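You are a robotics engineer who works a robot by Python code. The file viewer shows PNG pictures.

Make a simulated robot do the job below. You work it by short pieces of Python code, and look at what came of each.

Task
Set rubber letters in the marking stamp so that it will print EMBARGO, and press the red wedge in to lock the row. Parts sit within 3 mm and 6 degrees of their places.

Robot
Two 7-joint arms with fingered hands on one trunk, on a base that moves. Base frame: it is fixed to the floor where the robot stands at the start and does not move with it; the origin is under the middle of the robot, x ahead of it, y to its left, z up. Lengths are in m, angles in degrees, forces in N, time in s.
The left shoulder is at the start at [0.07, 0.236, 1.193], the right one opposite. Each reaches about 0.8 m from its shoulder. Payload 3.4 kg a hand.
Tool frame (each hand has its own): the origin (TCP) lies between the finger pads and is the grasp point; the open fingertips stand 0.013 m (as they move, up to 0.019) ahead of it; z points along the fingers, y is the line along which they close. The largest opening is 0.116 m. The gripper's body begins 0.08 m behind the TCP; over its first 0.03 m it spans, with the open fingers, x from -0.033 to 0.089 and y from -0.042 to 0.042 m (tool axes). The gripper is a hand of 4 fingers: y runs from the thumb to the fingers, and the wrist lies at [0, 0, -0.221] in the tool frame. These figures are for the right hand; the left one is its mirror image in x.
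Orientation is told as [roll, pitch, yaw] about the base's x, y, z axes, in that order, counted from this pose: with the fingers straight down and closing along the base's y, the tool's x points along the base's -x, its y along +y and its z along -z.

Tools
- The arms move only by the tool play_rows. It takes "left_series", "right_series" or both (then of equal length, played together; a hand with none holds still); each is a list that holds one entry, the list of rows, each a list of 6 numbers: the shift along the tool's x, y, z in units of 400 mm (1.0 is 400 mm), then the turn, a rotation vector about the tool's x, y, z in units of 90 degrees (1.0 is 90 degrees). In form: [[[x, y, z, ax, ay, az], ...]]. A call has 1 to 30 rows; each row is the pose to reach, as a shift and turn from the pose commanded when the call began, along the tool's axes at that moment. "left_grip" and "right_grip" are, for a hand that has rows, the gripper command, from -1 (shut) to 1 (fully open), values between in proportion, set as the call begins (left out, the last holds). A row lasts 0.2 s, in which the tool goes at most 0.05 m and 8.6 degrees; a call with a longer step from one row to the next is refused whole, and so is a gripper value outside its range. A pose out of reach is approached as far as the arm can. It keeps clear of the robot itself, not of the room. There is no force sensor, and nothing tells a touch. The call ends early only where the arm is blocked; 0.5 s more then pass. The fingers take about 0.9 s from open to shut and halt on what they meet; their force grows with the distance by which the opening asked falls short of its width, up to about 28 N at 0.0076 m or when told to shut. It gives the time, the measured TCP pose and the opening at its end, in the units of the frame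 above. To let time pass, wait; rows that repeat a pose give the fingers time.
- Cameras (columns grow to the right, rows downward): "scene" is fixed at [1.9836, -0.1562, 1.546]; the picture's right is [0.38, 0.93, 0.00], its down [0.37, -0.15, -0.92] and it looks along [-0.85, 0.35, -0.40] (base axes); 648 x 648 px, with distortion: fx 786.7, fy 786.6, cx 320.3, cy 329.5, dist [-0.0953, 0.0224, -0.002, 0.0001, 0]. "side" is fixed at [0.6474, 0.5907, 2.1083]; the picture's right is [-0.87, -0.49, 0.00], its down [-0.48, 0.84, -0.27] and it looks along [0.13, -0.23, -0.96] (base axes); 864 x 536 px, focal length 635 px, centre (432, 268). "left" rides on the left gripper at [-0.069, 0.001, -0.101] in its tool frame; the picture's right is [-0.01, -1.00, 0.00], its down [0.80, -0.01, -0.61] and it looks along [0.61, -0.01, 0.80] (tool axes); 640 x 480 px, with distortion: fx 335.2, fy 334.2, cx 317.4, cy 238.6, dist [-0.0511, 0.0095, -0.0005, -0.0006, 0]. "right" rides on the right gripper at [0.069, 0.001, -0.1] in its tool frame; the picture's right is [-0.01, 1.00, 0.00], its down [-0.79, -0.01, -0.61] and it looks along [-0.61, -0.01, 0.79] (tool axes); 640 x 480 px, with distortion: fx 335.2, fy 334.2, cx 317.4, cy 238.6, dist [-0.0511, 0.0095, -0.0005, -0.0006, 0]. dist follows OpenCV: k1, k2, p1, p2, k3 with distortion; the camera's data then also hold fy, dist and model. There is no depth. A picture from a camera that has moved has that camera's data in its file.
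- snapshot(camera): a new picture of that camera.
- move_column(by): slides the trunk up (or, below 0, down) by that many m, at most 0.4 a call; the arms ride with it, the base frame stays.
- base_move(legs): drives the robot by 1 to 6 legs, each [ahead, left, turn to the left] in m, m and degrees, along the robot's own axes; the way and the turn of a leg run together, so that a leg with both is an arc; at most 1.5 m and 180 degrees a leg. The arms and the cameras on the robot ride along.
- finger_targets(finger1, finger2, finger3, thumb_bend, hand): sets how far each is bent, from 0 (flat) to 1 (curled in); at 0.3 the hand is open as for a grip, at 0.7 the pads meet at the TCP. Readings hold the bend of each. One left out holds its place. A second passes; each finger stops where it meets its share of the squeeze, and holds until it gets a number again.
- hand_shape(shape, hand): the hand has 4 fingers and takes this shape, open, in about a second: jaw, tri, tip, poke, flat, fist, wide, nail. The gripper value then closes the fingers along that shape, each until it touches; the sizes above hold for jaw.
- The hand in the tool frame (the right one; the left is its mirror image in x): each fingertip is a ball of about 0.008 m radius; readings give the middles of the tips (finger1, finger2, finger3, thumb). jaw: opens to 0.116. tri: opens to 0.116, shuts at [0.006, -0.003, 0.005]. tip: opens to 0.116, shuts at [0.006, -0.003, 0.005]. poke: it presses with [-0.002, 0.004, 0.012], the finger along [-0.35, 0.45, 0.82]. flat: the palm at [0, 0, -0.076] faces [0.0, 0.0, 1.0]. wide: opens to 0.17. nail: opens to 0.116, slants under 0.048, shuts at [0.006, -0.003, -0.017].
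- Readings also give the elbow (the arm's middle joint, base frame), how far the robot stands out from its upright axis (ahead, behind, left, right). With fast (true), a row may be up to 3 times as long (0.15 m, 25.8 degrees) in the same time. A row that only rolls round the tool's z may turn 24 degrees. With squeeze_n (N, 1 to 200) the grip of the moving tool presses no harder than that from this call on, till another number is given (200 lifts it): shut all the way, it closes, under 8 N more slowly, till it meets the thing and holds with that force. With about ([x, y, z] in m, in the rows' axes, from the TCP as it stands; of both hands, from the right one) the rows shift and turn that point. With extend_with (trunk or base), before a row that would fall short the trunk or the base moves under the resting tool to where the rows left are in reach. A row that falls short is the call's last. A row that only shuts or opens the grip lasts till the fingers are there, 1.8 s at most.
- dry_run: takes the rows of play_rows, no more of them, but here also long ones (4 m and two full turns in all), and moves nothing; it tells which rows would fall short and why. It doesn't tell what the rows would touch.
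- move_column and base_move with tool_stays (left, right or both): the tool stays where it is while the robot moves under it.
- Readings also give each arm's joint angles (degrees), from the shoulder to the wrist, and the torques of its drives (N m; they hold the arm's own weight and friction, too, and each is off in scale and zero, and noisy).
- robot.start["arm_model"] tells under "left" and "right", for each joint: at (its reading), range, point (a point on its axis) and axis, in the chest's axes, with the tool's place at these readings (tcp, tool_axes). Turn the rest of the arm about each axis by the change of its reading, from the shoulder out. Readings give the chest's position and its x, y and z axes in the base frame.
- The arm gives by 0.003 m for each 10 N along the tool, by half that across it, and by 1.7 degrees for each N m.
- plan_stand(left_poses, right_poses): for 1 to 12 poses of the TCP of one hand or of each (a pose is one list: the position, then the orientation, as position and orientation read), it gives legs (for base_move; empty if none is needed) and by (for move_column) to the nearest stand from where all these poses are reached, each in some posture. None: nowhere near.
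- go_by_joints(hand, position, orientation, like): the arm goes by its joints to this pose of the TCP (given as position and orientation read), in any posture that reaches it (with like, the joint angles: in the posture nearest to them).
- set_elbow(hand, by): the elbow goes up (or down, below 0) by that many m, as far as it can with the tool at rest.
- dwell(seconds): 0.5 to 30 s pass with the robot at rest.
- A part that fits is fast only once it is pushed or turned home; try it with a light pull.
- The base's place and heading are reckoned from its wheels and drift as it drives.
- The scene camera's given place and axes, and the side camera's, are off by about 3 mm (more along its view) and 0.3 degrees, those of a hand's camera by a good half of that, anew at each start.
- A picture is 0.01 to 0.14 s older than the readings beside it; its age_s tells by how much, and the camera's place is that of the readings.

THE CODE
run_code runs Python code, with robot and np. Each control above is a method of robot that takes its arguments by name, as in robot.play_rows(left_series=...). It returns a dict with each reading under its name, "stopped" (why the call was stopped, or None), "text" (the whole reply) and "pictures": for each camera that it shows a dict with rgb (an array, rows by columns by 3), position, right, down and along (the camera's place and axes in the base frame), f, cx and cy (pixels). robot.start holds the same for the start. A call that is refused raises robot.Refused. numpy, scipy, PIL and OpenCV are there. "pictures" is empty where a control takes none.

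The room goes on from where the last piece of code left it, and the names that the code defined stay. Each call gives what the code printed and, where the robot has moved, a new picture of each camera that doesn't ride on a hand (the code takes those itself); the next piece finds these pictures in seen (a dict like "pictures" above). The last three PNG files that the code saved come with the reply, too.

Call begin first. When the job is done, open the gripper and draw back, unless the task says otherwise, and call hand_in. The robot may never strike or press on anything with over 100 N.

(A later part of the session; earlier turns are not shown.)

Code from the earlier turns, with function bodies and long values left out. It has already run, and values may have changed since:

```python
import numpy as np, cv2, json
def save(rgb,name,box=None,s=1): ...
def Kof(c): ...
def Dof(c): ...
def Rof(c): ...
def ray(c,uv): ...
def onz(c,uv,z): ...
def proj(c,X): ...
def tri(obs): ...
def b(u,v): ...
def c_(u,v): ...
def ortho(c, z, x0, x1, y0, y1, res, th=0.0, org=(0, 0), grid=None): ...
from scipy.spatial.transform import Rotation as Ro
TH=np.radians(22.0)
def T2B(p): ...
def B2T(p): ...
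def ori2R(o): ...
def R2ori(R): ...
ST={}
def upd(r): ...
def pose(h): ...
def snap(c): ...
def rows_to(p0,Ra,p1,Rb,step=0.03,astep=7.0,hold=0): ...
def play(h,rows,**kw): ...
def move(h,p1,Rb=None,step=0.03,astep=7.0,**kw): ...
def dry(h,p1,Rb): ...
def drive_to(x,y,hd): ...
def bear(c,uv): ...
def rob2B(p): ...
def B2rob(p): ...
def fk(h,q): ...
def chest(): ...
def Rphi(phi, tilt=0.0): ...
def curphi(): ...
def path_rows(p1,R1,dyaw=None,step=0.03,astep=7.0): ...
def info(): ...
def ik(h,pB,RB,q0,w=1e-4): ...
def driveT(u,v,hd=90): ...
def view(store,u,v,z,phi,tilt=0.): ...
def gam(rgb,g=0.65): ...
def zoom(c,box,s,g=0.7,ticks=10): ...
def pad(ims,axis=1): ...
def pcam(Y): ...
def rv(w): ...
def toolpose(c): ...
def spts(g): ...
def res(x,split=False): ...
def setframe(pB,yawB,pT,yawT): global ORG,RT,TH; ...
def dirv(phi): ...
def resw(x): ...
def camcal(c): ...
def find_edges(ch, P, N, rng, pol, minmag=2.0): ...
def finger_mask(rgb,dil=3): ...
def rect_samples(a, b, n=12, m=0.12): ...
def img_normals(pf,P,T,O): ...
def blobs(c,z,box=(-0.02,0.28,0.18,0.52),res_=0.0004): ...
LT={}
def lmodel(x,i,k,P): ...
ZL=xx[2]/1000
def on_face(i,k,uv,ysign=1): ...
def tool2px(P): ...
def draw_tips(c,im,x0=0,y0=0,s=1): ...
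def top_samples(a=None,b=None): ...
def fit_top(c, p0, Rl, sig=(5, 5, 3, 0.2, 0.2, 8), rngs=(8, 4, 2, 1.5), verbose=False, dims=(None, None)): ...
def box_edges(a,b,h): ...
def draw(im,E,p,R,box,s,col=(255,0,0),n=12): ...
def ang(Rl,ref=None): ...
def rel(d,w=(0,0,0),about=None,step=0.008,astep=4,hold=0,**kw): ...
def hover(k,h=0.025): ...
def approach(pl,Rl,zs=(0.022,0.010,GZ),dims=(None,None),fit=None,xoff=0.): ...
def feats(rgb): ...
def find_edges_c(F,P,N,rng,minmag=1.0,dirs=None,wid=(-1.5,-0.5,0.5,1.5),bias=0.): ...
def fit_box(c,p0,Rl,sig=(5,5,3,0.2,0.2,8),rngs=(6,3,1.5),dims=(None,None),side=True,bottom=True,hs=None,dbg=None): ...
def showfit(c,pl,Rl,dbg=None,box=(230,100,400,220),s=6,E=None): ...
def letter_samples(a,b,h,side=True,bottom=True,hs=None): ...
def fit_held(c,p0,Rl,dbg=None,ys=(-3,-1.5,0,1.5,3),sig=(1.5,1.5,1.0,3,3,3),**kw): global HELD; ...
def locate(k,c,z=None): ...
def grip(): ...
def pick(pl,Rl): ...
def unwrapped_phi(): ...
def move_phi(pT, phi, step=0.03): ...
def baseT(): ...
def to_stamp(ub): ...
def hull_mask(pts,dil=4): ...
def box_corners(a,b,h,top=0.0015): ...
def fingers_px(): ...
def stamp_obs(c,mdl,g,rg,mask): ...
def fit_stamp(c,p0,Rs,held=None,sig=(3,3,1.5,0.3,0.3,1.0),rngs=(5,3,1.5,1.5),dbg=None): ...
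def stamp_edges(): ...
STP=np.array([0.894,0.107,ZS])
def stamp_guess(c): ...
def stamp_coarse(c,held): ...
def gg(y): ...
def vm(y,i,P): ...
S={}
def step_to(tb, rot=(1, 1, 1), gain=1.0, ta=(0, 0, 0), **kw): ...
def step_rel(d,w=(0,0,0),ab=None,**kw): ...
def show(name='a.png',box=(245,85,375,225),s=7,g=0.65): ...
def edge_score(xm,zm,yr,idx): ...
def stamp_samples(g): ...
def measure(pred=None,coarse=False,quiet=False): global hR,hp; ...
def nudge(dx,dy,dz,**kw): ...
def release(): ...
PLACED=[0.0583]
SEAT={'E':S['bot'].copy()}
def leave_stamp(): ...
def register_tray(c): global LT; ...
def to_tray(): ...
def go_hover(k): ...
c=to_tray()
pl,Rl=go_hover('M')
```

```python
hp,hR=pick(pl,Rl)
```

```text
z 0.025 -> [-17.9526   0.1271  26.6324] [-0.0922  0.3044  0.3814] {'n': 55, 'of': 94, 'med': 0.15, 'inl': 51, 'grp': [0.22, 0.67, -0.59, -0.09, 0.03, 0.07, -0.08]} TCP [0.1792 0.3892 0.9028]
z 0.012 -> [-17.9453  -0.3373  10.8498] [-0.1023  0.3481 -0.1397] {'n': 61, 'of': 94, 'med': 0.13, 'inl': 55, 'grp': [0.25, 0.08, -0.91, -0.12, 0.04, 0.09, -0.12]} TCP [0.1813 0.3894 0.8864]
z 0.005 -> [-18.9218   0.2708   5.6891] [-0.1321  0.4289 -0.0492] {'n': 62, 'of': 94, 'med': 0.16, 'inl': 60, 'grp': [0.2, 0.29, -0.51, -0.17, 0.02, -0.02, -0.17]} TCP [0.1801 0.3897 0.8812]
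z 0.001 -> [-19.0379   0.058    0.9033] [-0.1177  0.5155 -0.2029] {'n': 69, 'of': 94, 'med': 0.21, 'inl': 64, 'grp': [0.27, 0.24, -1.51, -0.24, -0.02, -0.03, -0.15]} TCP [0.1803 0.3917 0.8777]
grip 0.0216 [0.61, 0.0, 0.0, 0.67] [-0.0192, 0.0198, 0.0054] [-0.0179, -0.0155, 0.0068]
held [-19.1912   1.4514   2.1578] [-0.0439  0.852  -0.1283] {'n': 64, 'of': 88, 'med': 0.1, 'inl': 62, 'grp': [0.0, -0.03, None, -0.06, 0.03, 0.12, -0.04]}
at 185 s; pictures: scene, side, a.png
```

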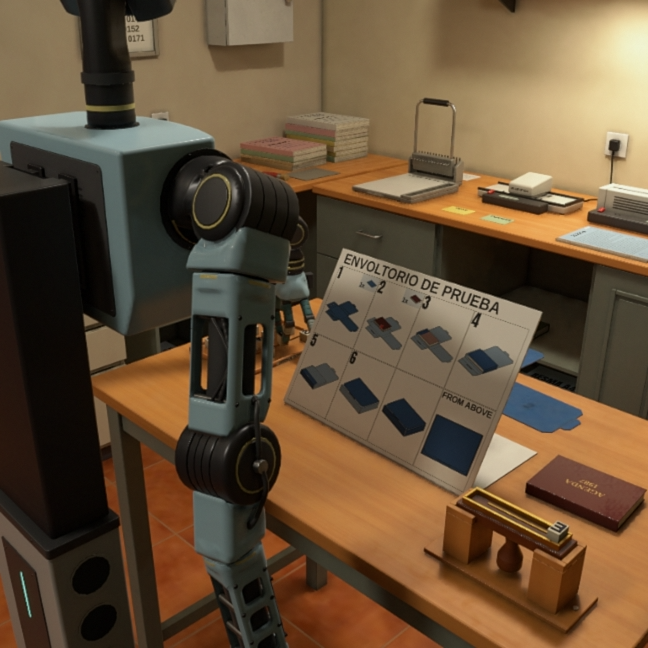

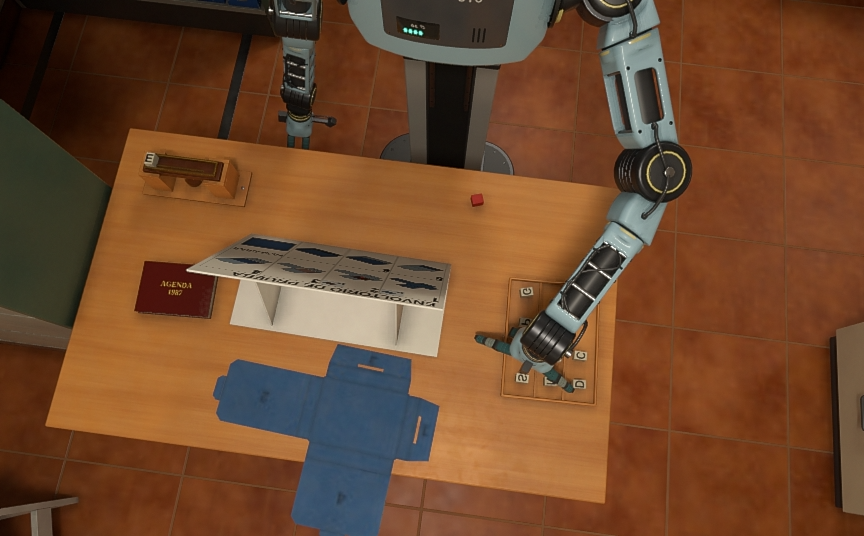

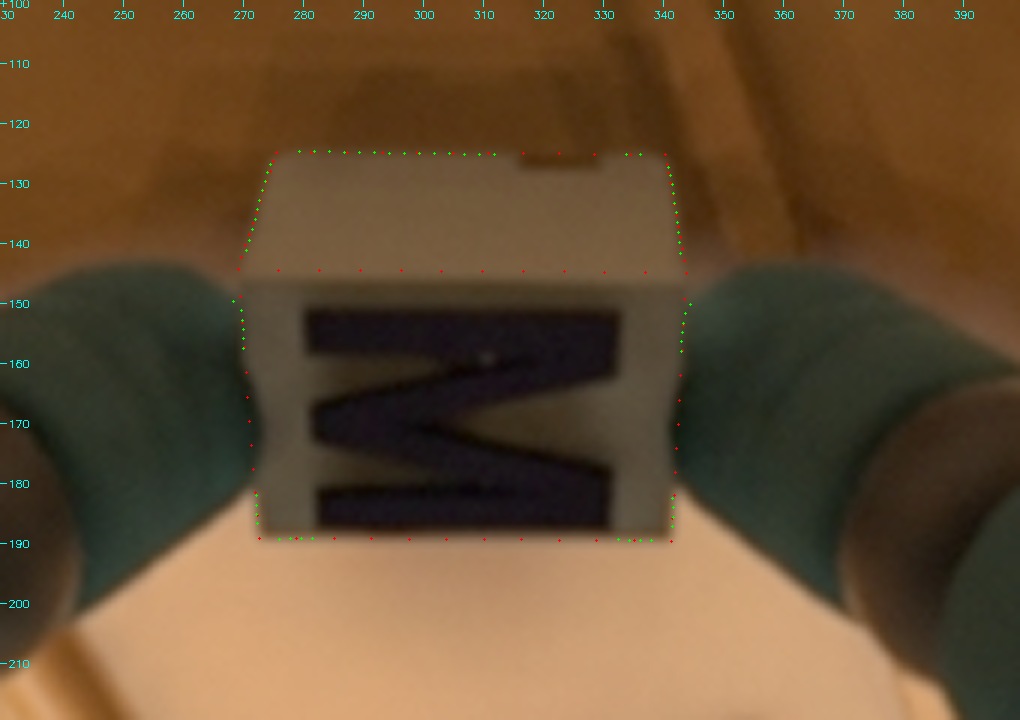

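```python
del LT['M']
def arrive(ub=0.87):
    global hp,hR
    to_stamp(ub)
    move('left',T2B([0.875,0.107,1.015]),Rphi(-180))
    c=snap('left'); hp,hR,q_=fit_held(c,hp,hR,ys=(0,-1,1))
    measure(coarse=True); measure()
    p,R=toolpose(S['c']); setframe(p+R@S['ps'],Ro.from_matrix(R@S['Rs']).as_euler('xyz',degrees=True)[2],STP,0)
    show('b.png',box=(240,0,390,310),s=3)
def line_up(xs):
    step_to([xs-0.006,0,0.020],step=0.012); measure()
    step_to([xs-0.003,0,0.008]); measure()
    step_to([xs-0.003,0,0.003],rot=(0.5,0.5,1)); measure()
    show()
arrive()
```

```text
base [1.0343, -0.1856, 109.1] 190.3
move err [ 0.0022  0.0005 -0.0023] [ 0.0334 -0.0943  0.0323] time: 193.9
left_position: [0.8466, 0.172, 1.0377]
left_orientation: [0.0, 0.1, -160.5]
left_grip_width: 0.0216
left_shape: fingers
left_bend: [0.61, 0.0, 0.0, 0.67]
left_fingertips: [[-0.0192, 0.0198, 0.0054], [0.0196, 0.0949, -0.0135], [0.0195, -0.0954, -0.0155], [-0.0179, -0.0155, 0.0068]]
left_j
base [1.4774, -0.0281, 109.1] 197.3
t 197.3 TCP(T) [0.8163 0.1037 1.0389] phi 179.9 ori [0.0, 0.0, -160.6] q [69.2, 30.0, -79.6, 110.0, 72.9, -95.7, -102.2] elbow(T) [0.5255 0.0093 1.2405] chest z 1.3246
move err [-0.003  -0.0006 -0.0004] [ 0.0333 -0.0943 -0.0677] time: 199.2
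left_position: [1.3434, 0.3521, 1.0146]
left_orientation: [0.0, 0.1, -160.6]
left_grip_width: 0.0216
left_shape: fingers
left_bend: [0.61, 0.0, 0.0, 0.67]
left_fingertips: [[-0.0192, 0.0198, 0.0054], [0.0196, 0.0949, -0.0135], [0.0195, -0.0954, -0.0155], [-0.0179, -0.0155, 0.0068]]
left_
bottom [-42.88  -5.77  41.7 ] ang [-0.14  0.03  0.47] | hand [-19.23   1.39   1.4 ] [-0.2   0.18 -0.21] inl 88/88 | stamp inl 164/167 g[-0.17, -0.25, 0.16, 0.16, None, 0.32] z 1.0146
bottom [-42.87  -5.77  41.69] ang [-0.15  0.04  0.49] | hand [-19.22   1.4    1.41] [-0.19  0.18 -0.22] inl 88/88 | stamp inl 164/166 g[-0.05, -0.51, 0.17, 0.15, None, 0.32] z 1.0146
frame [ 0.5542 -0.0316  0.    ] 19.141488172960923
at 199 s; pictures: scene, side, b.png
```

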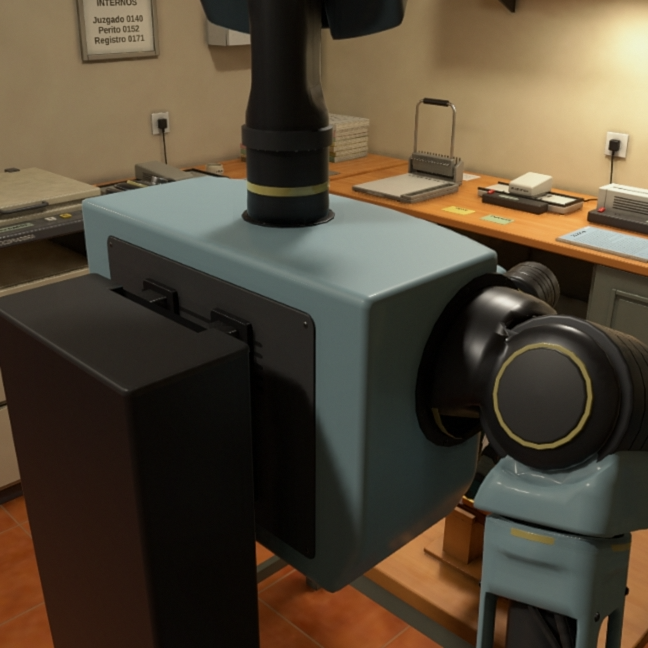

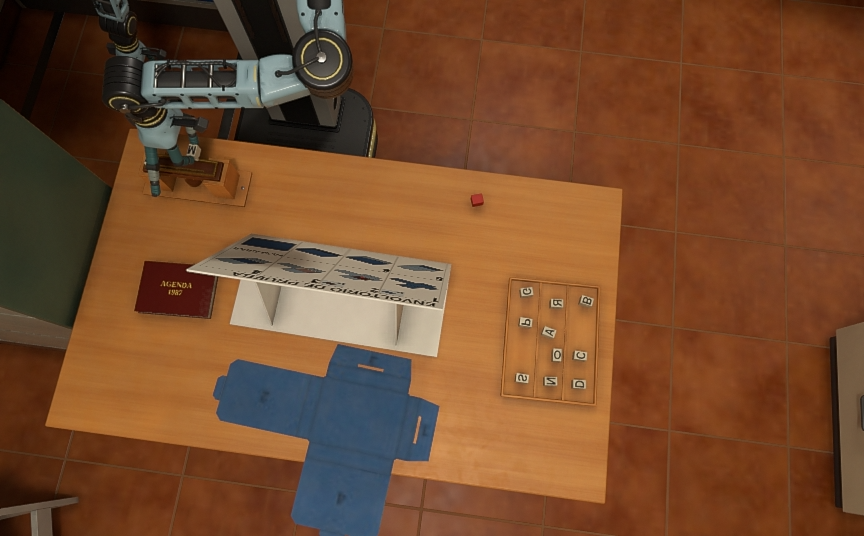

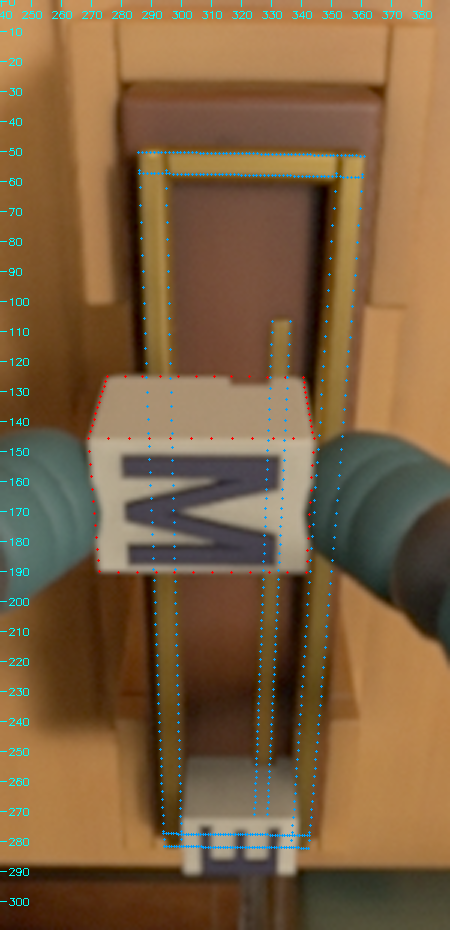

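```python
line_up(0.0424)
```

```text
bottom [36.99 -0.63 20.55] ang [-0.51 -0.11 -0.12] | hand [-19.23   1.37   1.45] [-0.59  0.23 -0.18] inl 88/88 | stamp inl 88/88 g[-0.22, -0.13, None, None, None, None] z 0.9928
bottom [38.52  0.91  8.42] ang [ 0.44 -0.12 -0.08] | hand [-19.25   1.38   1.41] [-0.39  0.26 -0.22] inl 88/88 | stamp inl 82/82 g[None, -0.04, None, None, None, None] z 0.9801
bottom [39.49  0.01  3.04] ang [ 0.35 -0.13 -0.01] | hand [-19.23   1.37   1.43] [-0.54  0.24 -0.24] inl 88/88 | stamp inl 80/80 g[None, -0.07, None, None, None, None] z 0.9766
at 203 s; pictures: scene, side, a.png
```

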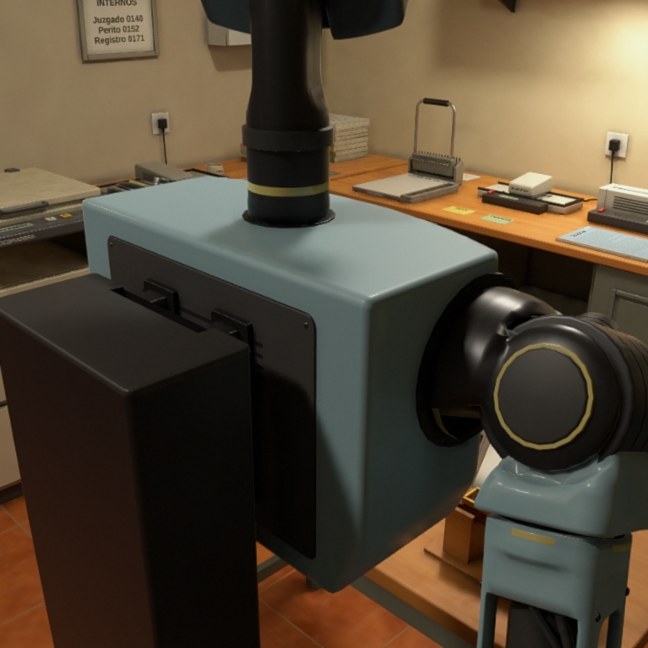

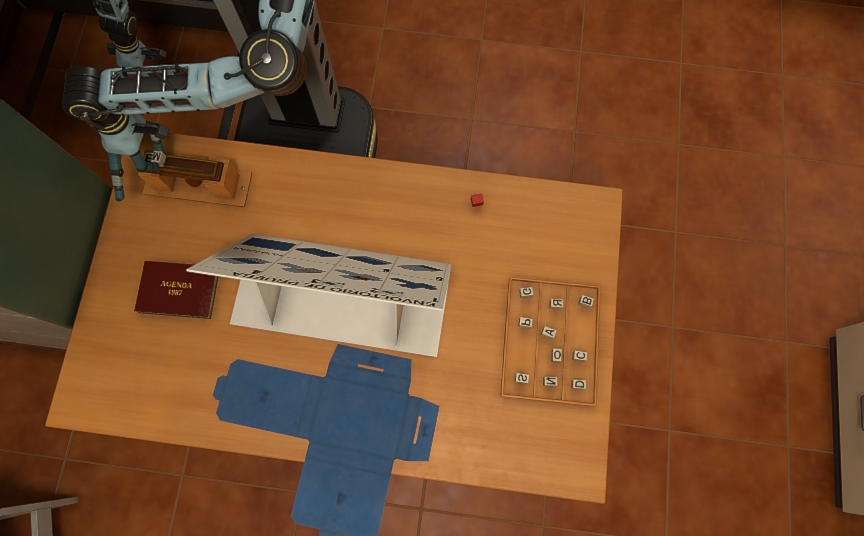

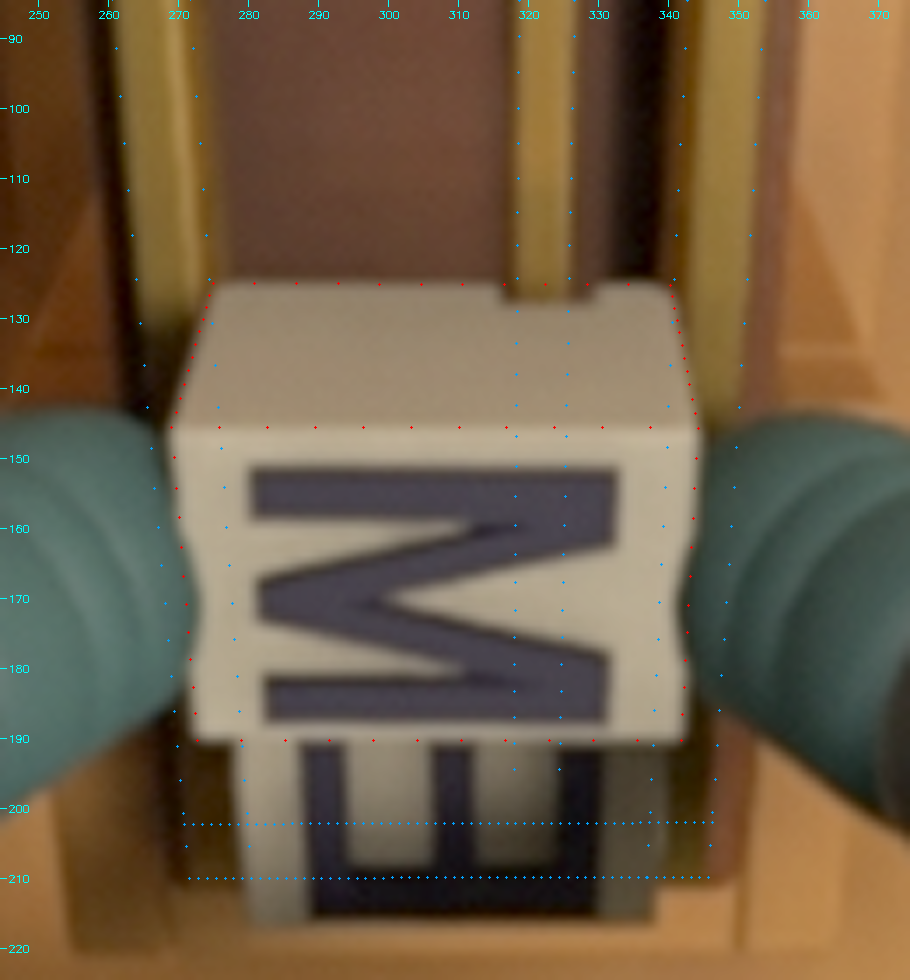

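```python
def insert(zend=-7.3,y0=0.05,xt=None):
    zc=S['bot'][2]*1000; h0=hp.copy(); pend=0.
    for i in range(16):
        b=S['bot']*1000
        if b[2]<zend: return True
        lag=b[2]-zc
        if lag>2.6 or abs(hp[2]-h0[2])>0.0012: print('stalled, lag',lag); return False
        dy=float(np.clip(-(b[1]-y0)*0.5,-0.4,0.4)) if abs(b[1]-y0)>0.15 else 0.
        dz=-min(1.5 if b[2]>-2 else 2.0,max(0.6,b[2]-zend+0.3))
        if -1<b[2]<2.5 and abs(b[1]-y0)>0.45: dz=-0.3
        dx=0. if xt is None else float(np.clip((xt*1000-b[0])*0.4,-0.5,0.5))
        zc+=dz; nudge(dx,dy,dz,step=0.001)
    return False
def slide(xs,over=0.4):
    a0=ang(hR)[1]
    for i in range(10):
        b=S['bot']*1000; dp=ang(hR)[1]-a0
        if dp<-0.45 or b[0]>xs*1000+over: print('contact' if dp<-0.45 else 'at slot',b[0],dp); return
        dx=float(np.clip((xs*1000-b[0])*0.6,0.4,1.2)); dy=float(np.clip(-b[1]*0.3,-0.2,0.2)); dz=float(np.clip((-8.2-b[2])*0.4,-0.3,0.3))
        nudge(dx,dy,dz,hold=1)
ok=insert(xt=0.0404); print(ok)
if ok: slide(0.0424)
show()
```

```text
bottom [39.4  -0.26  2.01] ang [0.05 0.35 0.06] | hand [-19.23   1.38   1.43] [-0.3   0.26 -0.31] inl 88/88 | stamp inl 79/79 g[None, -0.11, None, None, None, None] z 0.9761
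bottom [39.84  0.09  0.12] ang [0.1  0.33 0.04] | hand [-19.22   1.37   1.45] [-0.38  0.27 -0.31] inl 88/88 | stamp inl 76/77 g[None, 0.07, None, None, None, None] z 0.9722
bottom [39.64 -0.86 -0.73] ang [0.21 0.22 0.03] | hand [-19.27   1.37   1.32] [-0.21  0.35 -0.29] inl 87/88 | stamp inl 77/77 g[None, -0.03, None, None, None, None] z 0.9704
bottom [40.05 -0.37 -1.64] ang [0.31 0.22 0.1 ] | hand [-19.23   1.38   1.44] [-0.07  0.31 -0.38] inl 87/88 | stamp inl 77/77 g[None, -0.04, None, None, None, None] z 0.9708
bottom [40.23 -0.16 -3.12] ang [0.83 0.15 0.4 ] | hand [-19.25   1.3    1.36] [ 0.46  0.41 -0.63] inl 86/88 | stamp inl 75/78 g[None, -0.03, None, None, None, None] z 0.9683
bottom [40.57 -0.18 -4.3 ] ang [0.54 0.55 0.26] | hand [-19.21   1.37   1.46] [ 0.11 -0.01 -0.31] inl 86/88 | stamp inl 75/77 g[None, -0.01, None, None, None, None] z 0.9678
bottom [40.55  0.55 -6.57] ang [ 0.16 -0.33  0.24] | hand [-19.13   1.41   1.65] [-0.2   0.83 -0.25] inl 88/88 | stamp inl 79/82 g[None, 0.05, None, None, None, None] z 0.9666
bottom [41.06  0.49 -7.39] ang [0.49 0.31 0.42] | hand [-19.13   1.41   1.64] [ 0.14  0.33 -0.46] inl 87/88 | stamp inl 78/81 g[None, 0.08, None, None, None, None] z 0.9656
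True
bottom [40.92  0.23 -8.03] ang [0.61 0.19 0.4 ] | hand [-19.14   1.4    1.6 ] [ 0.21  0.32 -0.43] inl 86/88 | stamp inl 78/82 g[None, 0.05, None, None, None, None] z 0.9649
bottom [42.29  0.21 -8.12] ang [0.58 0.19 0.45] | hand [-19.21   1.39   1.41] [ 0.16  0.36 -0.48] inl 78/88 | stamp inl 74/77 g[None, 0.09, None, None, None, None] z 0.9636
bottom [42.46  0.22 -8.47] ang [0.5  0.21 0.4 ] | hand [-19.21   1.39   1.4 ] [ 0.09  0.35 -0.44] inl 78/88 | stamp inl 78/79 g[None, 0.07, None, None, None, None] z 0.9634
bottom [43.33 -0.1  -8.35] ang [0.15 0.38 0.29] | hand [-19.2    1.37   1.47] [-0.25  0.27 -0.3 ] inl 79/88 | stamp inl 76/80 g[None, 0.13, None, None, None, None] z 0.9647
at slot 43.32922060527343 -0.06417632817689645
at 210 s; pictures: scene, side, a.png
```

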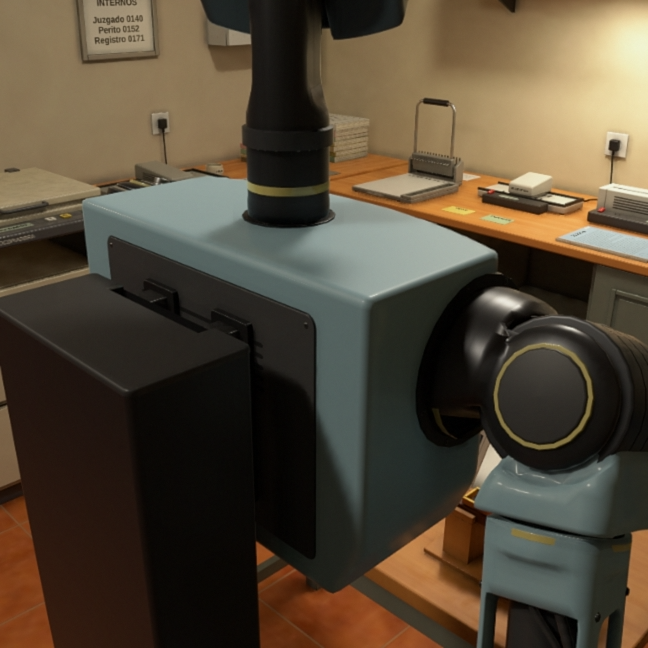

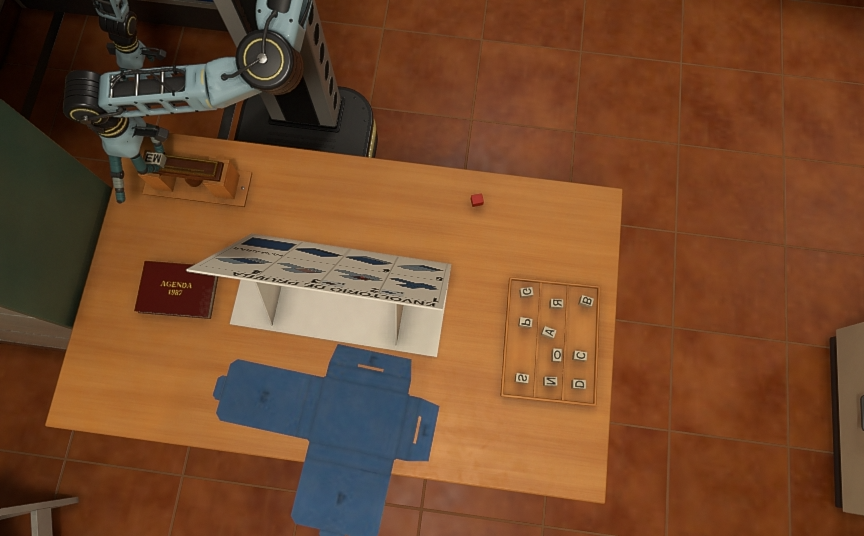

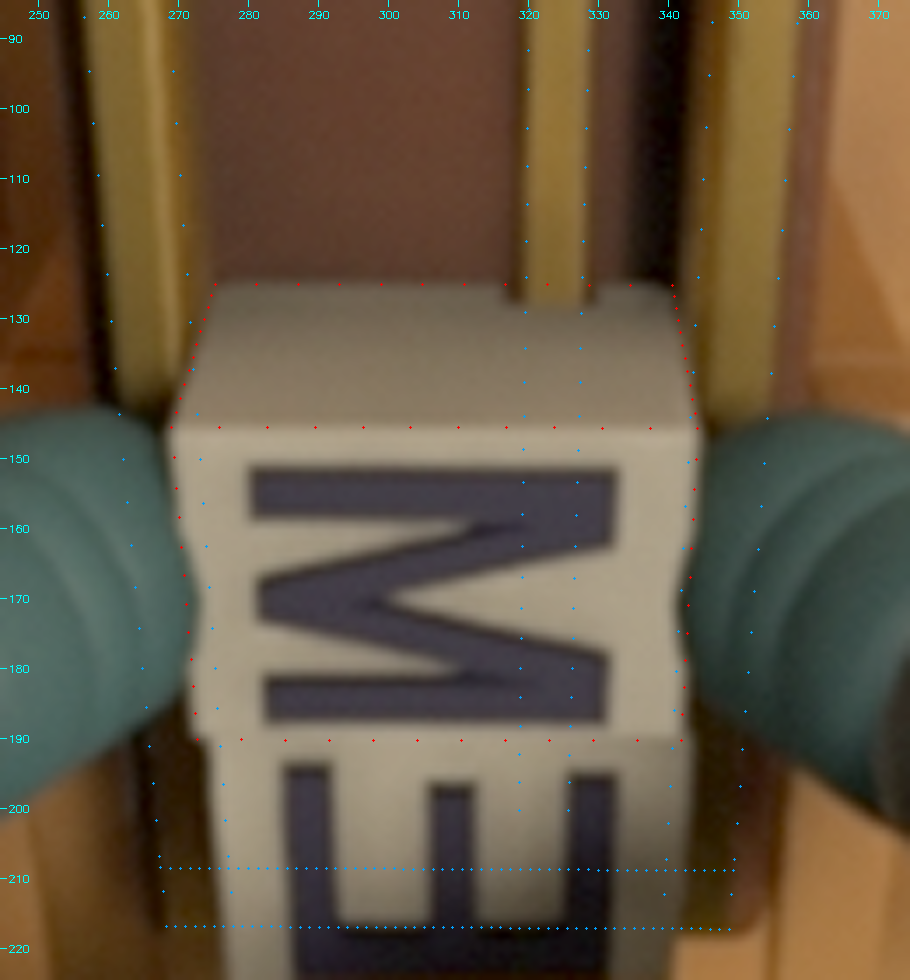

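```python
release(); SEAT['M']=S['bot'].copy(); PLACED.append(float(S['bot'][0]))
show('a.png',box=(245,100,375,250),s=6)
rel([0,0,-0.008],step=0.003); rel([0,0,-0.014],step=0.01); rel([0.035,0,0],step=0.012)
c=snap('left'); save(zoom(c,(240,20,390,220),5),'b.png')
```

```text
open 0.0323
bottom [42.49  0.61 -7.96] ang [ 1.13 -0.26  0.52] | hand [-20.34   0.96   1.29] [ 0.72  0.82 -0.56] inl 79/88 | stamp inl 91/95 g[-0.9, -0.21, None, None, None, None] z 0.9647
at 215 s; pictures: scene, side, a.png, b.png
```

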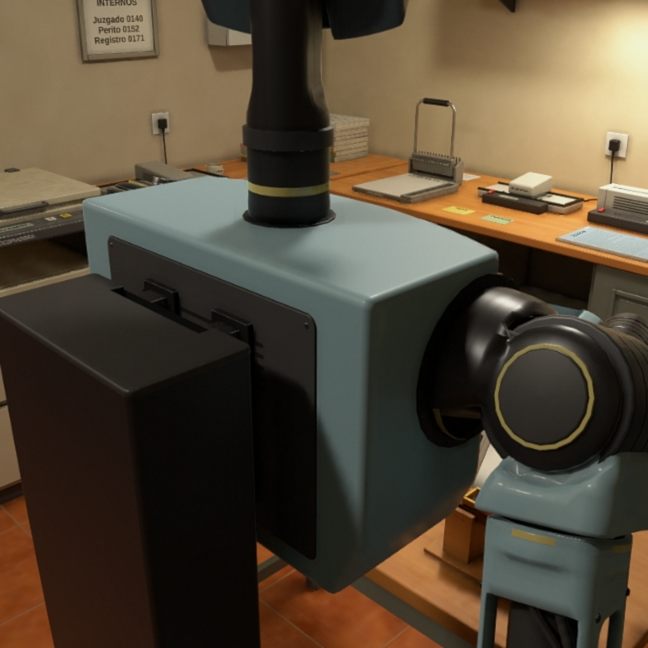

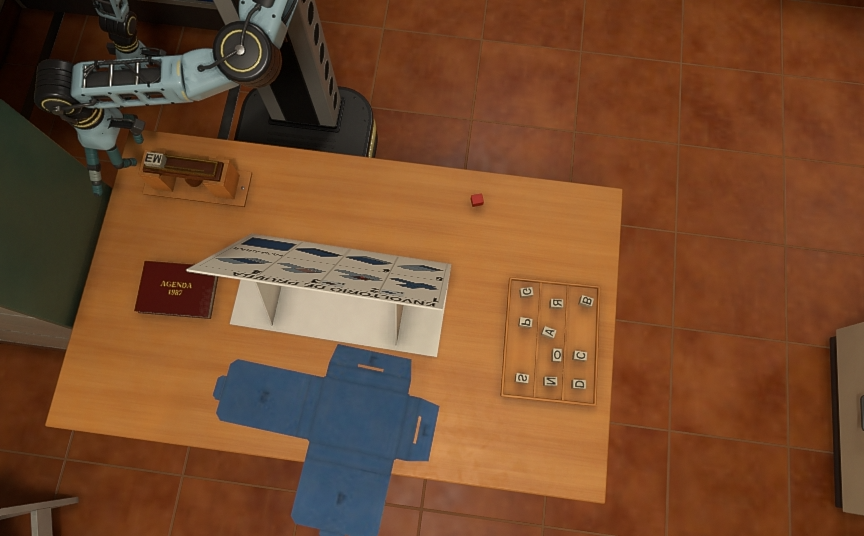

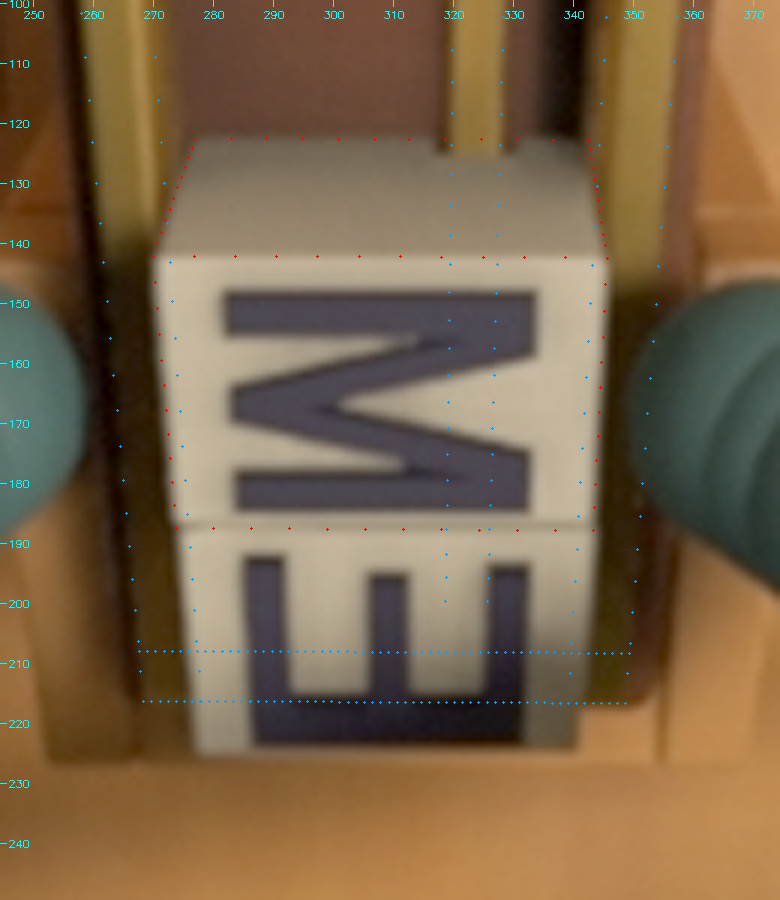

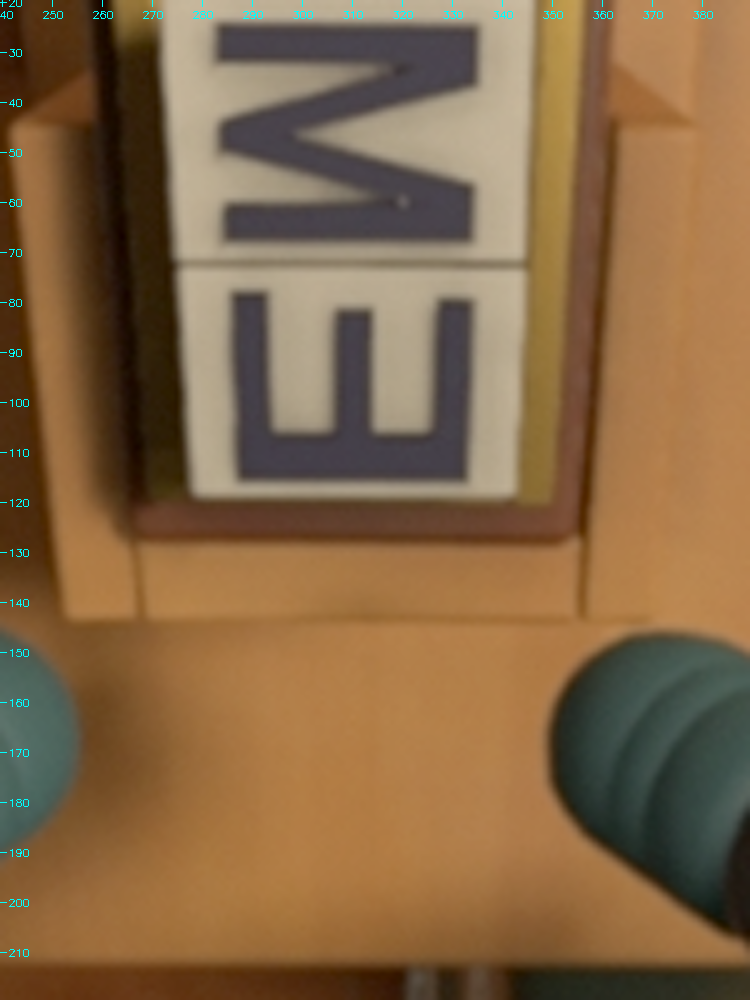

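```python
_mv=move
def move(h,p1,Rb=None,step=0.03,astep=7.0,**kw):
    for it in range(4):
        p0,Ra=pose(h)
        if Rb is None: Rb=Ra
        rows=rows_to(p0,Ra,p1,Rb,step,astep); r=play(h,rows[:30],**kw)
        if r.get('stopped'): raise RuntimeError(r['stopped'])
        if len(rows)<=30: break
    p,R=pose(h); e=p-np.array(p1); a=Ro.from_matrix(R@Rb.T).as_rotvec(degrees=True)
    if np.linalg.norm(e)>0.006 or np.linalg.norm(a)>1.5: raise RuntimeError('move err %s %s %s'%(e,a,r['text'][-400:]))
    return r
leave_stamp(); c=to_tray()
pl,Rl=go_hover('B')
```

```text
base [1.0289, -0.1836, 108.5] 223.0
base [0.9885, -0.0652, 108.9] 228.7
tray: matched ['G', 'B', 'R', 'P', 'A', 'C', 'O', 'D', 'N', 'S'] of 10 shift [-0.0029 -0.0055] turn 0.16 max res 0.0009
frame [ 0.5542 -0.0377  0.    ] 19.2967263532824
t 231.9 TCP(T) [0.0703 0.2824 0.9208] phi -100.6 ori [-0.3, 0.2, -81.3] q [47.0, 63.5, -68.2, 96.8, 69.2, -75.0, -67.5] elbow(T) [-0.063   0.0232  1.2317] chest z 1.3218
[-19.3152   2.1323  44.9733] [-0.1724 -0.284  -0.1341] {'n': 94, 'of': 94, 'med': 0.07, 'inl': 93, 'grp': [0.08, 0.04, -0.07, -0.18, -0.04, -0.01, -0.02]}
at 232 s; pictures: scene, side, b.png
```

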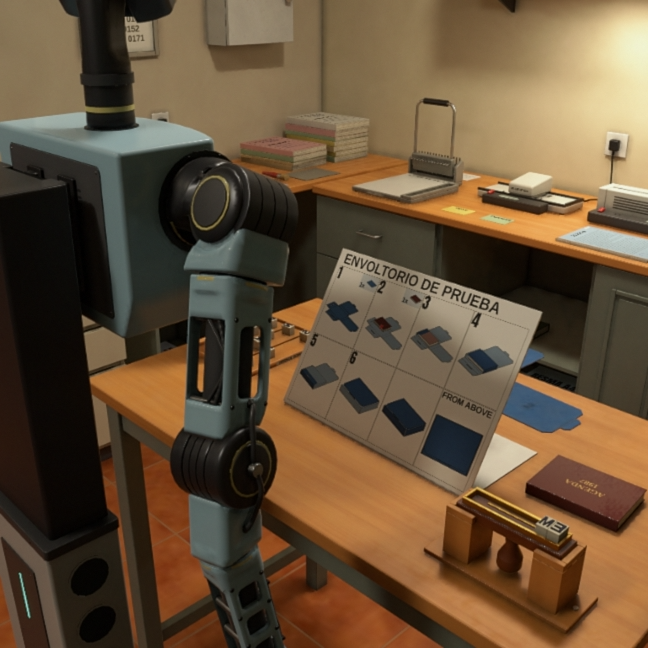

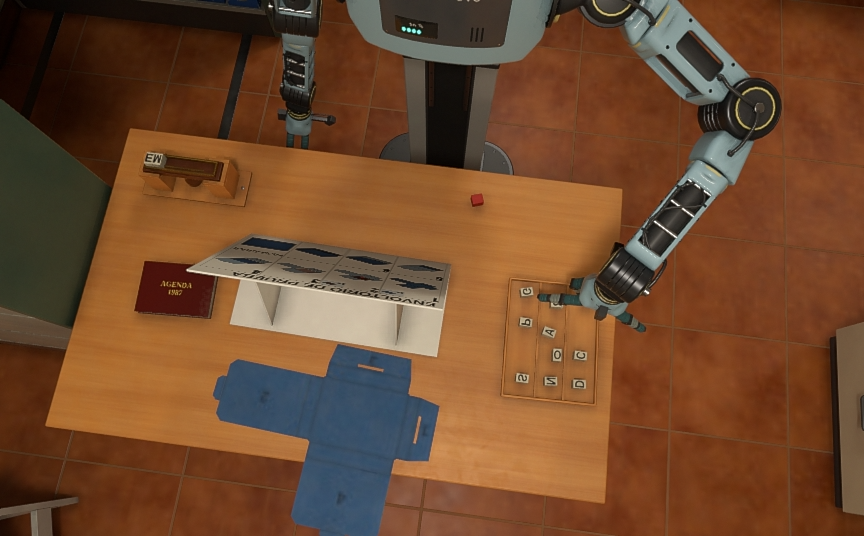

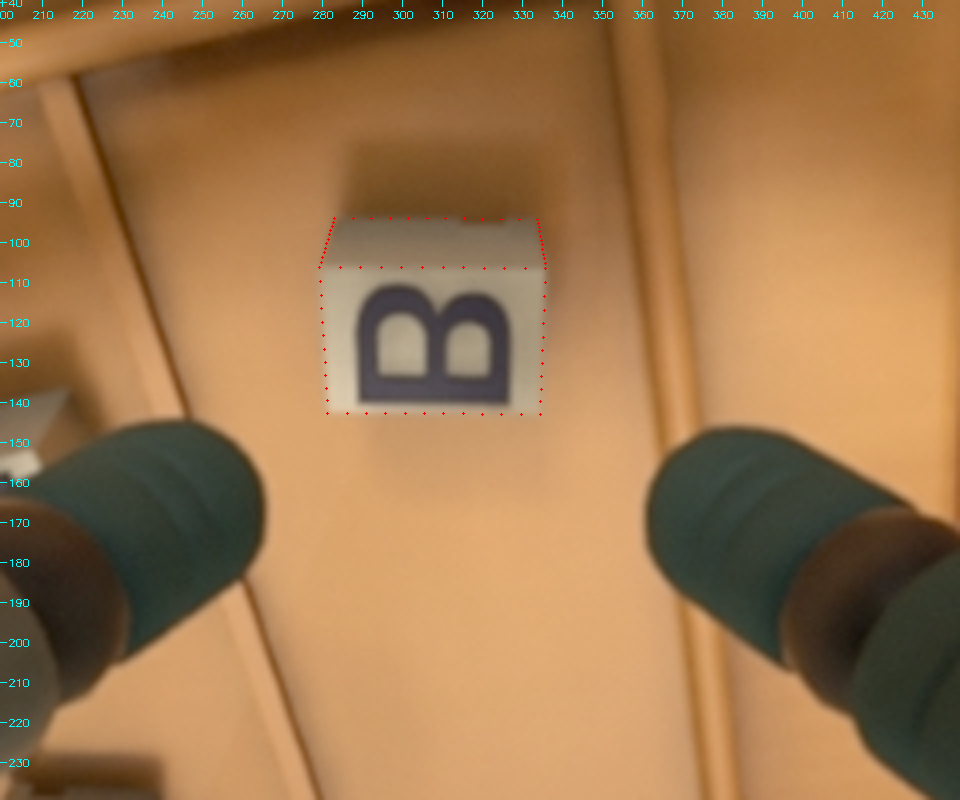

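```python
hp,hR=pick(pl,Rl)
assert 0.019<ST['left_grip_width']<0.024 and abs(hp[2]-0.0012)<0.002
del LT['B']
arrive(0.86)
```

```text
z 0.025 -> [-18.7438   1.1406  23.6997] [-0.2299 -0.272  -0.4249] {'n': 94, 'of': 94, 'med': 0.13, 'inl': 80, 'grp': [0.17, 0.1, -0.87, -0.3, -0.02, -0.04, -0.01]} TCP [0.071  0.2816 0.9   ]
z 0.012 -> [-17.9864   0.2719  12.6349] [-0.294  -0.0163  0.6635] {'n': 94, 'of': 94, 'med': 0.14, 'inl': 85, 'grp': [0.08, 0.14, 0.18, -0.0, -0.18, -0.14, -0.07]} TCP [0.0709 0.2806 0.8893]
z 0.005 -> [-18.4203   0.1599   5.8322] [-0.2794  0.2366 -0.1332] {'n': 89, 'of': 94, 'med': 0.12, 'inl': 88, 'grp': [0.12, 0.06, 0.16, 0.08, -0.2, -0.09, -0.05]} TCP [0.0712 0.2821 0.8831]
z 0.001 -> [-18.5301  -0.1167   0.9243] [-0.2779  0.4889 -0.1583] {'n': 93, 'of': 94, 'med': 0.1, 'inl': 92, 'grp': [0.15, 0.04, 0.13, 0.0, -0.12, -0.06, -0.08]} TCP [0.0729 0.2826 0.878 ]
grip 0.0216 [0.61, 0.0, 0.0, 0.66] [-0.0192, 0.0197, 0.0053] [-0.0188, -0.0168, 0.0061]
held [-18.4389   1.3282   1.6953] [ 1.2993  0.6196 -0.3724] {'n': 73, 'of': 88, 'med': 0.13, 'inl': 73, 'grp': [0.19, 0.15, -0.01, -0.05, -0.22, -0.17, 0.05]}
base [1.0304, -0.1824, 108.6] 243.3
base [1.4601, -0.0464, 108.5] 249.8
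t 249.8 TCP(T) [0.7974 0.0975 1.0398] phi 179.8 ori [0.1, -0.2, -160.9] q [66.0, 30.4, -75.6, 110.7, 71.2, -98.7, -103.0] elbow(T) [0.5091 0.0025 1.227 ] chest z 1.3211
bottom [-46.22  -0.43  44.  ] ang [0.93 0.47 0.72] | hand [-18.5    1.28   1.03] [ 1.   -0.02 -0.26] inl 87/88 | stamp inl 148/148 g[0.02, 0.05, 0.18, 0.15, None, 0.02] z 1.0165
bottom [-46.23  -0.43  44.06] ang [0.94 0.44 0.69] | hand [-18.51   1.28   1.02] [ 1.01  0.01 -0.23] inl 87/88 | stamp inl 148/148 g[-0.0, 0.11, 0.18, 0.14, None, -0.03] z 1.0165
frame [ 0.5555 -0.0286  0.    ] 18.642204042436806
at 251 s; pictures: scene, side, a.png, b.png
```

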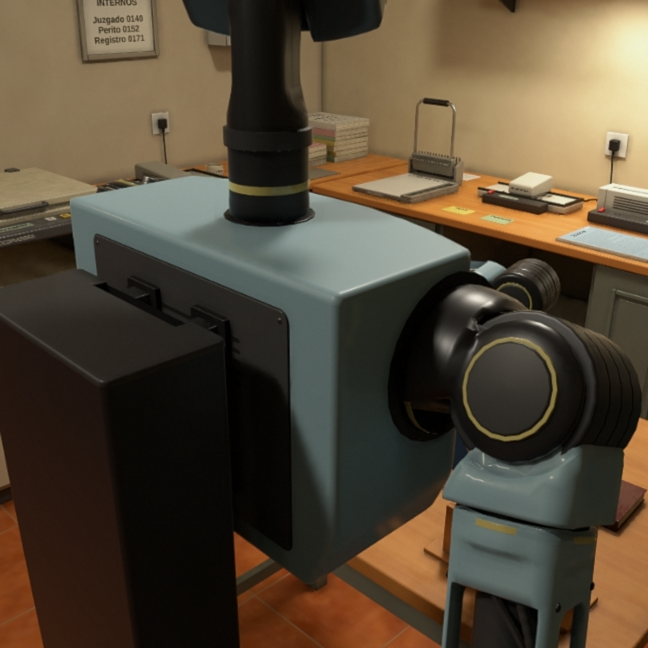

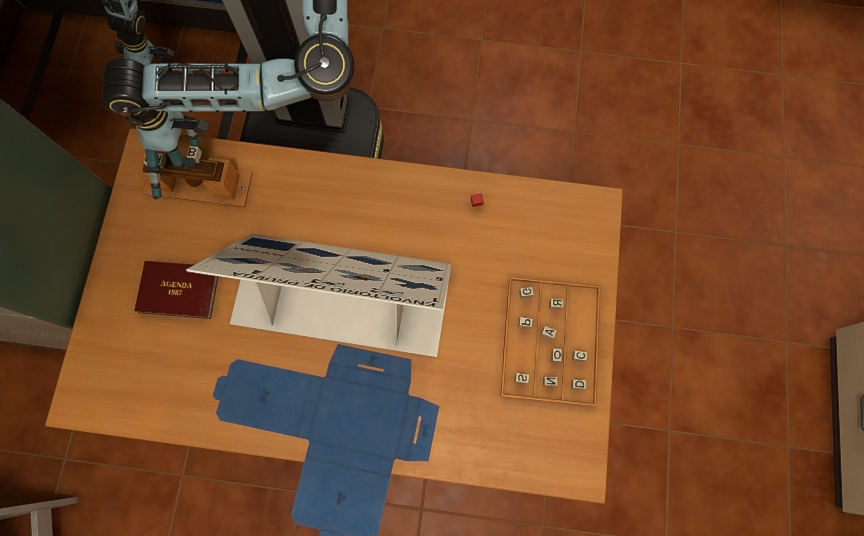

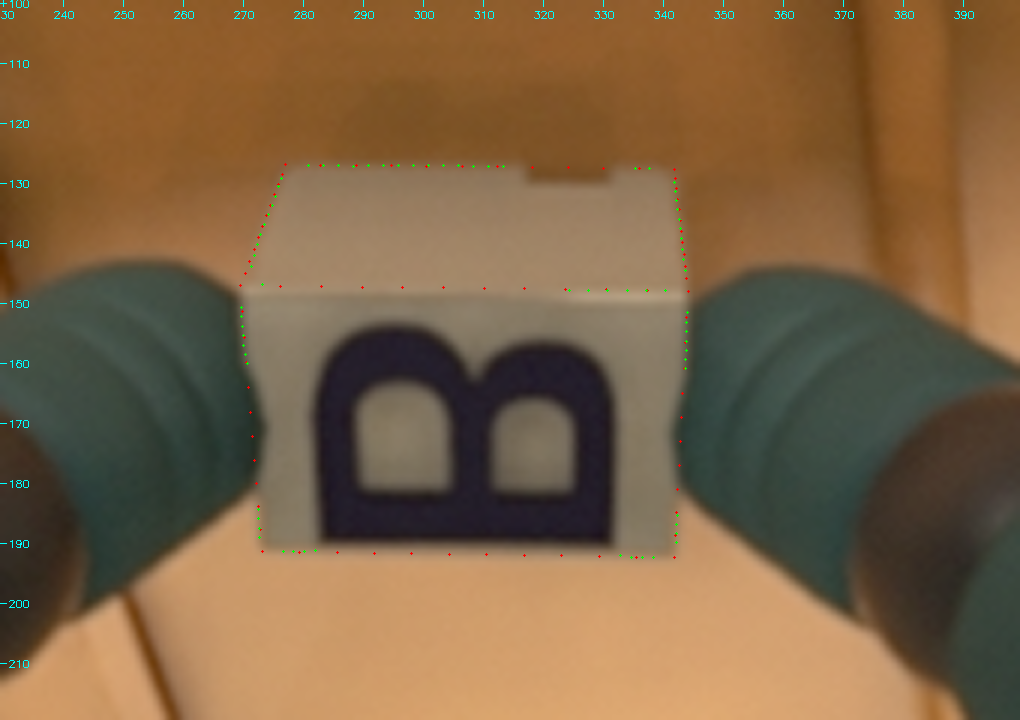

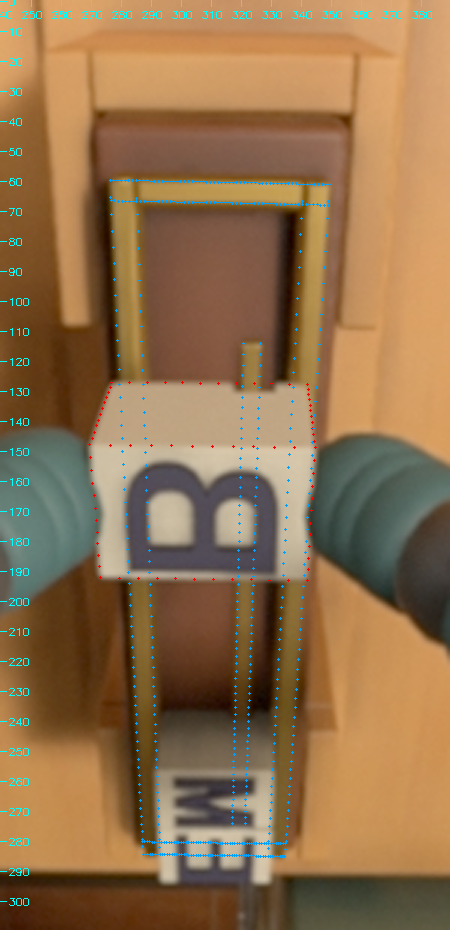

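```python
xs=0.0265
line_up(xs)
ok=insert(xt=xs-0.002); print(ok)
if ok: slide(xs,over=-0.1)
show(box=(245,100,375,270),s=6)
```

```text
bottom [21.7  -0.89 18.69] ang [-0.28 -0.13  0.12] | hand [-18.45   1.26   1.16] [ 0.6  -0.07 -0.23] inl 88/88 | stamp inl 98/98 g[None, 0.17, None, None, None, None] z 0.9912
bottom [23.71  0.55  7.83] ang [0.33 0.03 0.21] | hand [-18.49   1.26   1.06] [ 0.74 -0.06 -0.26] inl 88/88 | stamp inl 97/97 g[None, 0.08, None, None, None, None] z 0.9804
bottom [23.28 -0.44  2.57] ang [ 0.21 -0.23 -0.08] | hand [-18.51   1.27   1.01] [ 0.97 -0.02 -0.33] inl 88/88 | stamp inl 96/96 g[None, 0.0, None, None, None, None] z 0.9752
bottom [22.88 -0.33  2.37] ang [ 0.22 -0.22 -0.09] | hand [-18.5    1.27   1.04] [ 0.98 -0.01 -0.31] inl 87/88 | stamp inl 97/97 g[None, 0.02, None, None, None, None] z 0.9747
bottom [22.59 -0.46  1.25] ang [ 0.27 -0.15 -0.01] | hand [-18.52   1.27   0.97] [ 1.04 -0.01 -0.38] inl 88/88 | stamp inl 97/98 g[None, 0.03, None, None, None, None] z 0.9739
bottom [23.53 -0.3   0.54] ang [ 0.44 -0.13 -0.02] | hand [-18.49   1.26   1.03] [ 1.06 -0.04 -0.39] inl 88/88 | stamp inl 96/96 g[None, 0.05, None, None, None, None] z 0.9733
bottom [24.22  0.13 -0.63] ang [ 0.3  -0.21  0.  ] | hand [-18.46   1.27   1.12] [ 1.01 -0.05 -0.39] inl 88/88 | stamp inl 94/94 g[None, 0.05, None, None, None, None] z 0.9715
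bottom [24.52  0.4  -2.71] ang [ 0.21 -0.13  0.02] | hand [-18.44   1.26   1.17] [ 0.89 -0.03 -0.39] inl 85/88 | stamp inl 97/99 g[None, 0.04, None, None, None, None] z 0.9700
bottom [24.59  0.51 -4.84] ang [0.13 0.78 0.02] | hand [-18.37   1.43   1.21] [ 0.84 -0.94 -0.43] inl 85/88 | stamp inl 97/98 g[None, 0.05, None, None, None, None] z 0.9674
bottom [25.01  0.43 -6.  ] ang [0.3  0.01 0.01] | hand [-18.32   1.37   1.44] [ 1.08 -0.23 -0.41] inl 86/88 | stamp inl 98/99 g[None, 0.04, None, None, None, None] z 0.9660
bottom [25.43 -0.12 -8.51] ang [ 0.62 -0.07 -0.01] | hand [-18.36   1.37   1.33] [ 1.29 -0.11 -0.39] inl 85/88 | stamp inl 97/99 g[None, 0.04, None, None, None, None] z 0.9649
True
bottom [25.5  -0.21 -8.57] ang [ 0.67 -0.25  0.11] | hand [-18.39   1.32   1.29] [ 1.34  0.07 -0.5 ] inl 86/88 | stamp inl 98/99 g[None, 0.02, None, None, None, None] z 0.9650
bottom [25.81  0.24 -8.28] ang [ 0.93 -0.13  0.12] | hand [-18.38   1.37   1.29] [ 1.63 -0.12 -0.53] inl 85/88 | stamp inl 98/99 g[None, 0.06, None, None, None, None] z 0.9644
bottom [25.78  0.22 -8.3 ] ang [ 0.9  -0.12  0.1 ] | hand [-18.38   1.38   1.3 ] [ 1.6  -0.12 -0.5 ] inl 85/88 | stamp inl 96/99 g[None, 0.08, None, None, None, None] z 0.9644
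bottom [26.49 -0.21 -8.23] ang [ 0.29 -0.03 -0.02] | hand [-18.35   1.36   1.38] [ 1.06 -0.16 -0.39] inl 80/88 | stamp inl 97/97 g[None, 0.08, None, None, None, None] z 0.9638
at slot 26.494122521440424 -0.05157410883860471
at 263 s; pictures: scene, side, a.png
```

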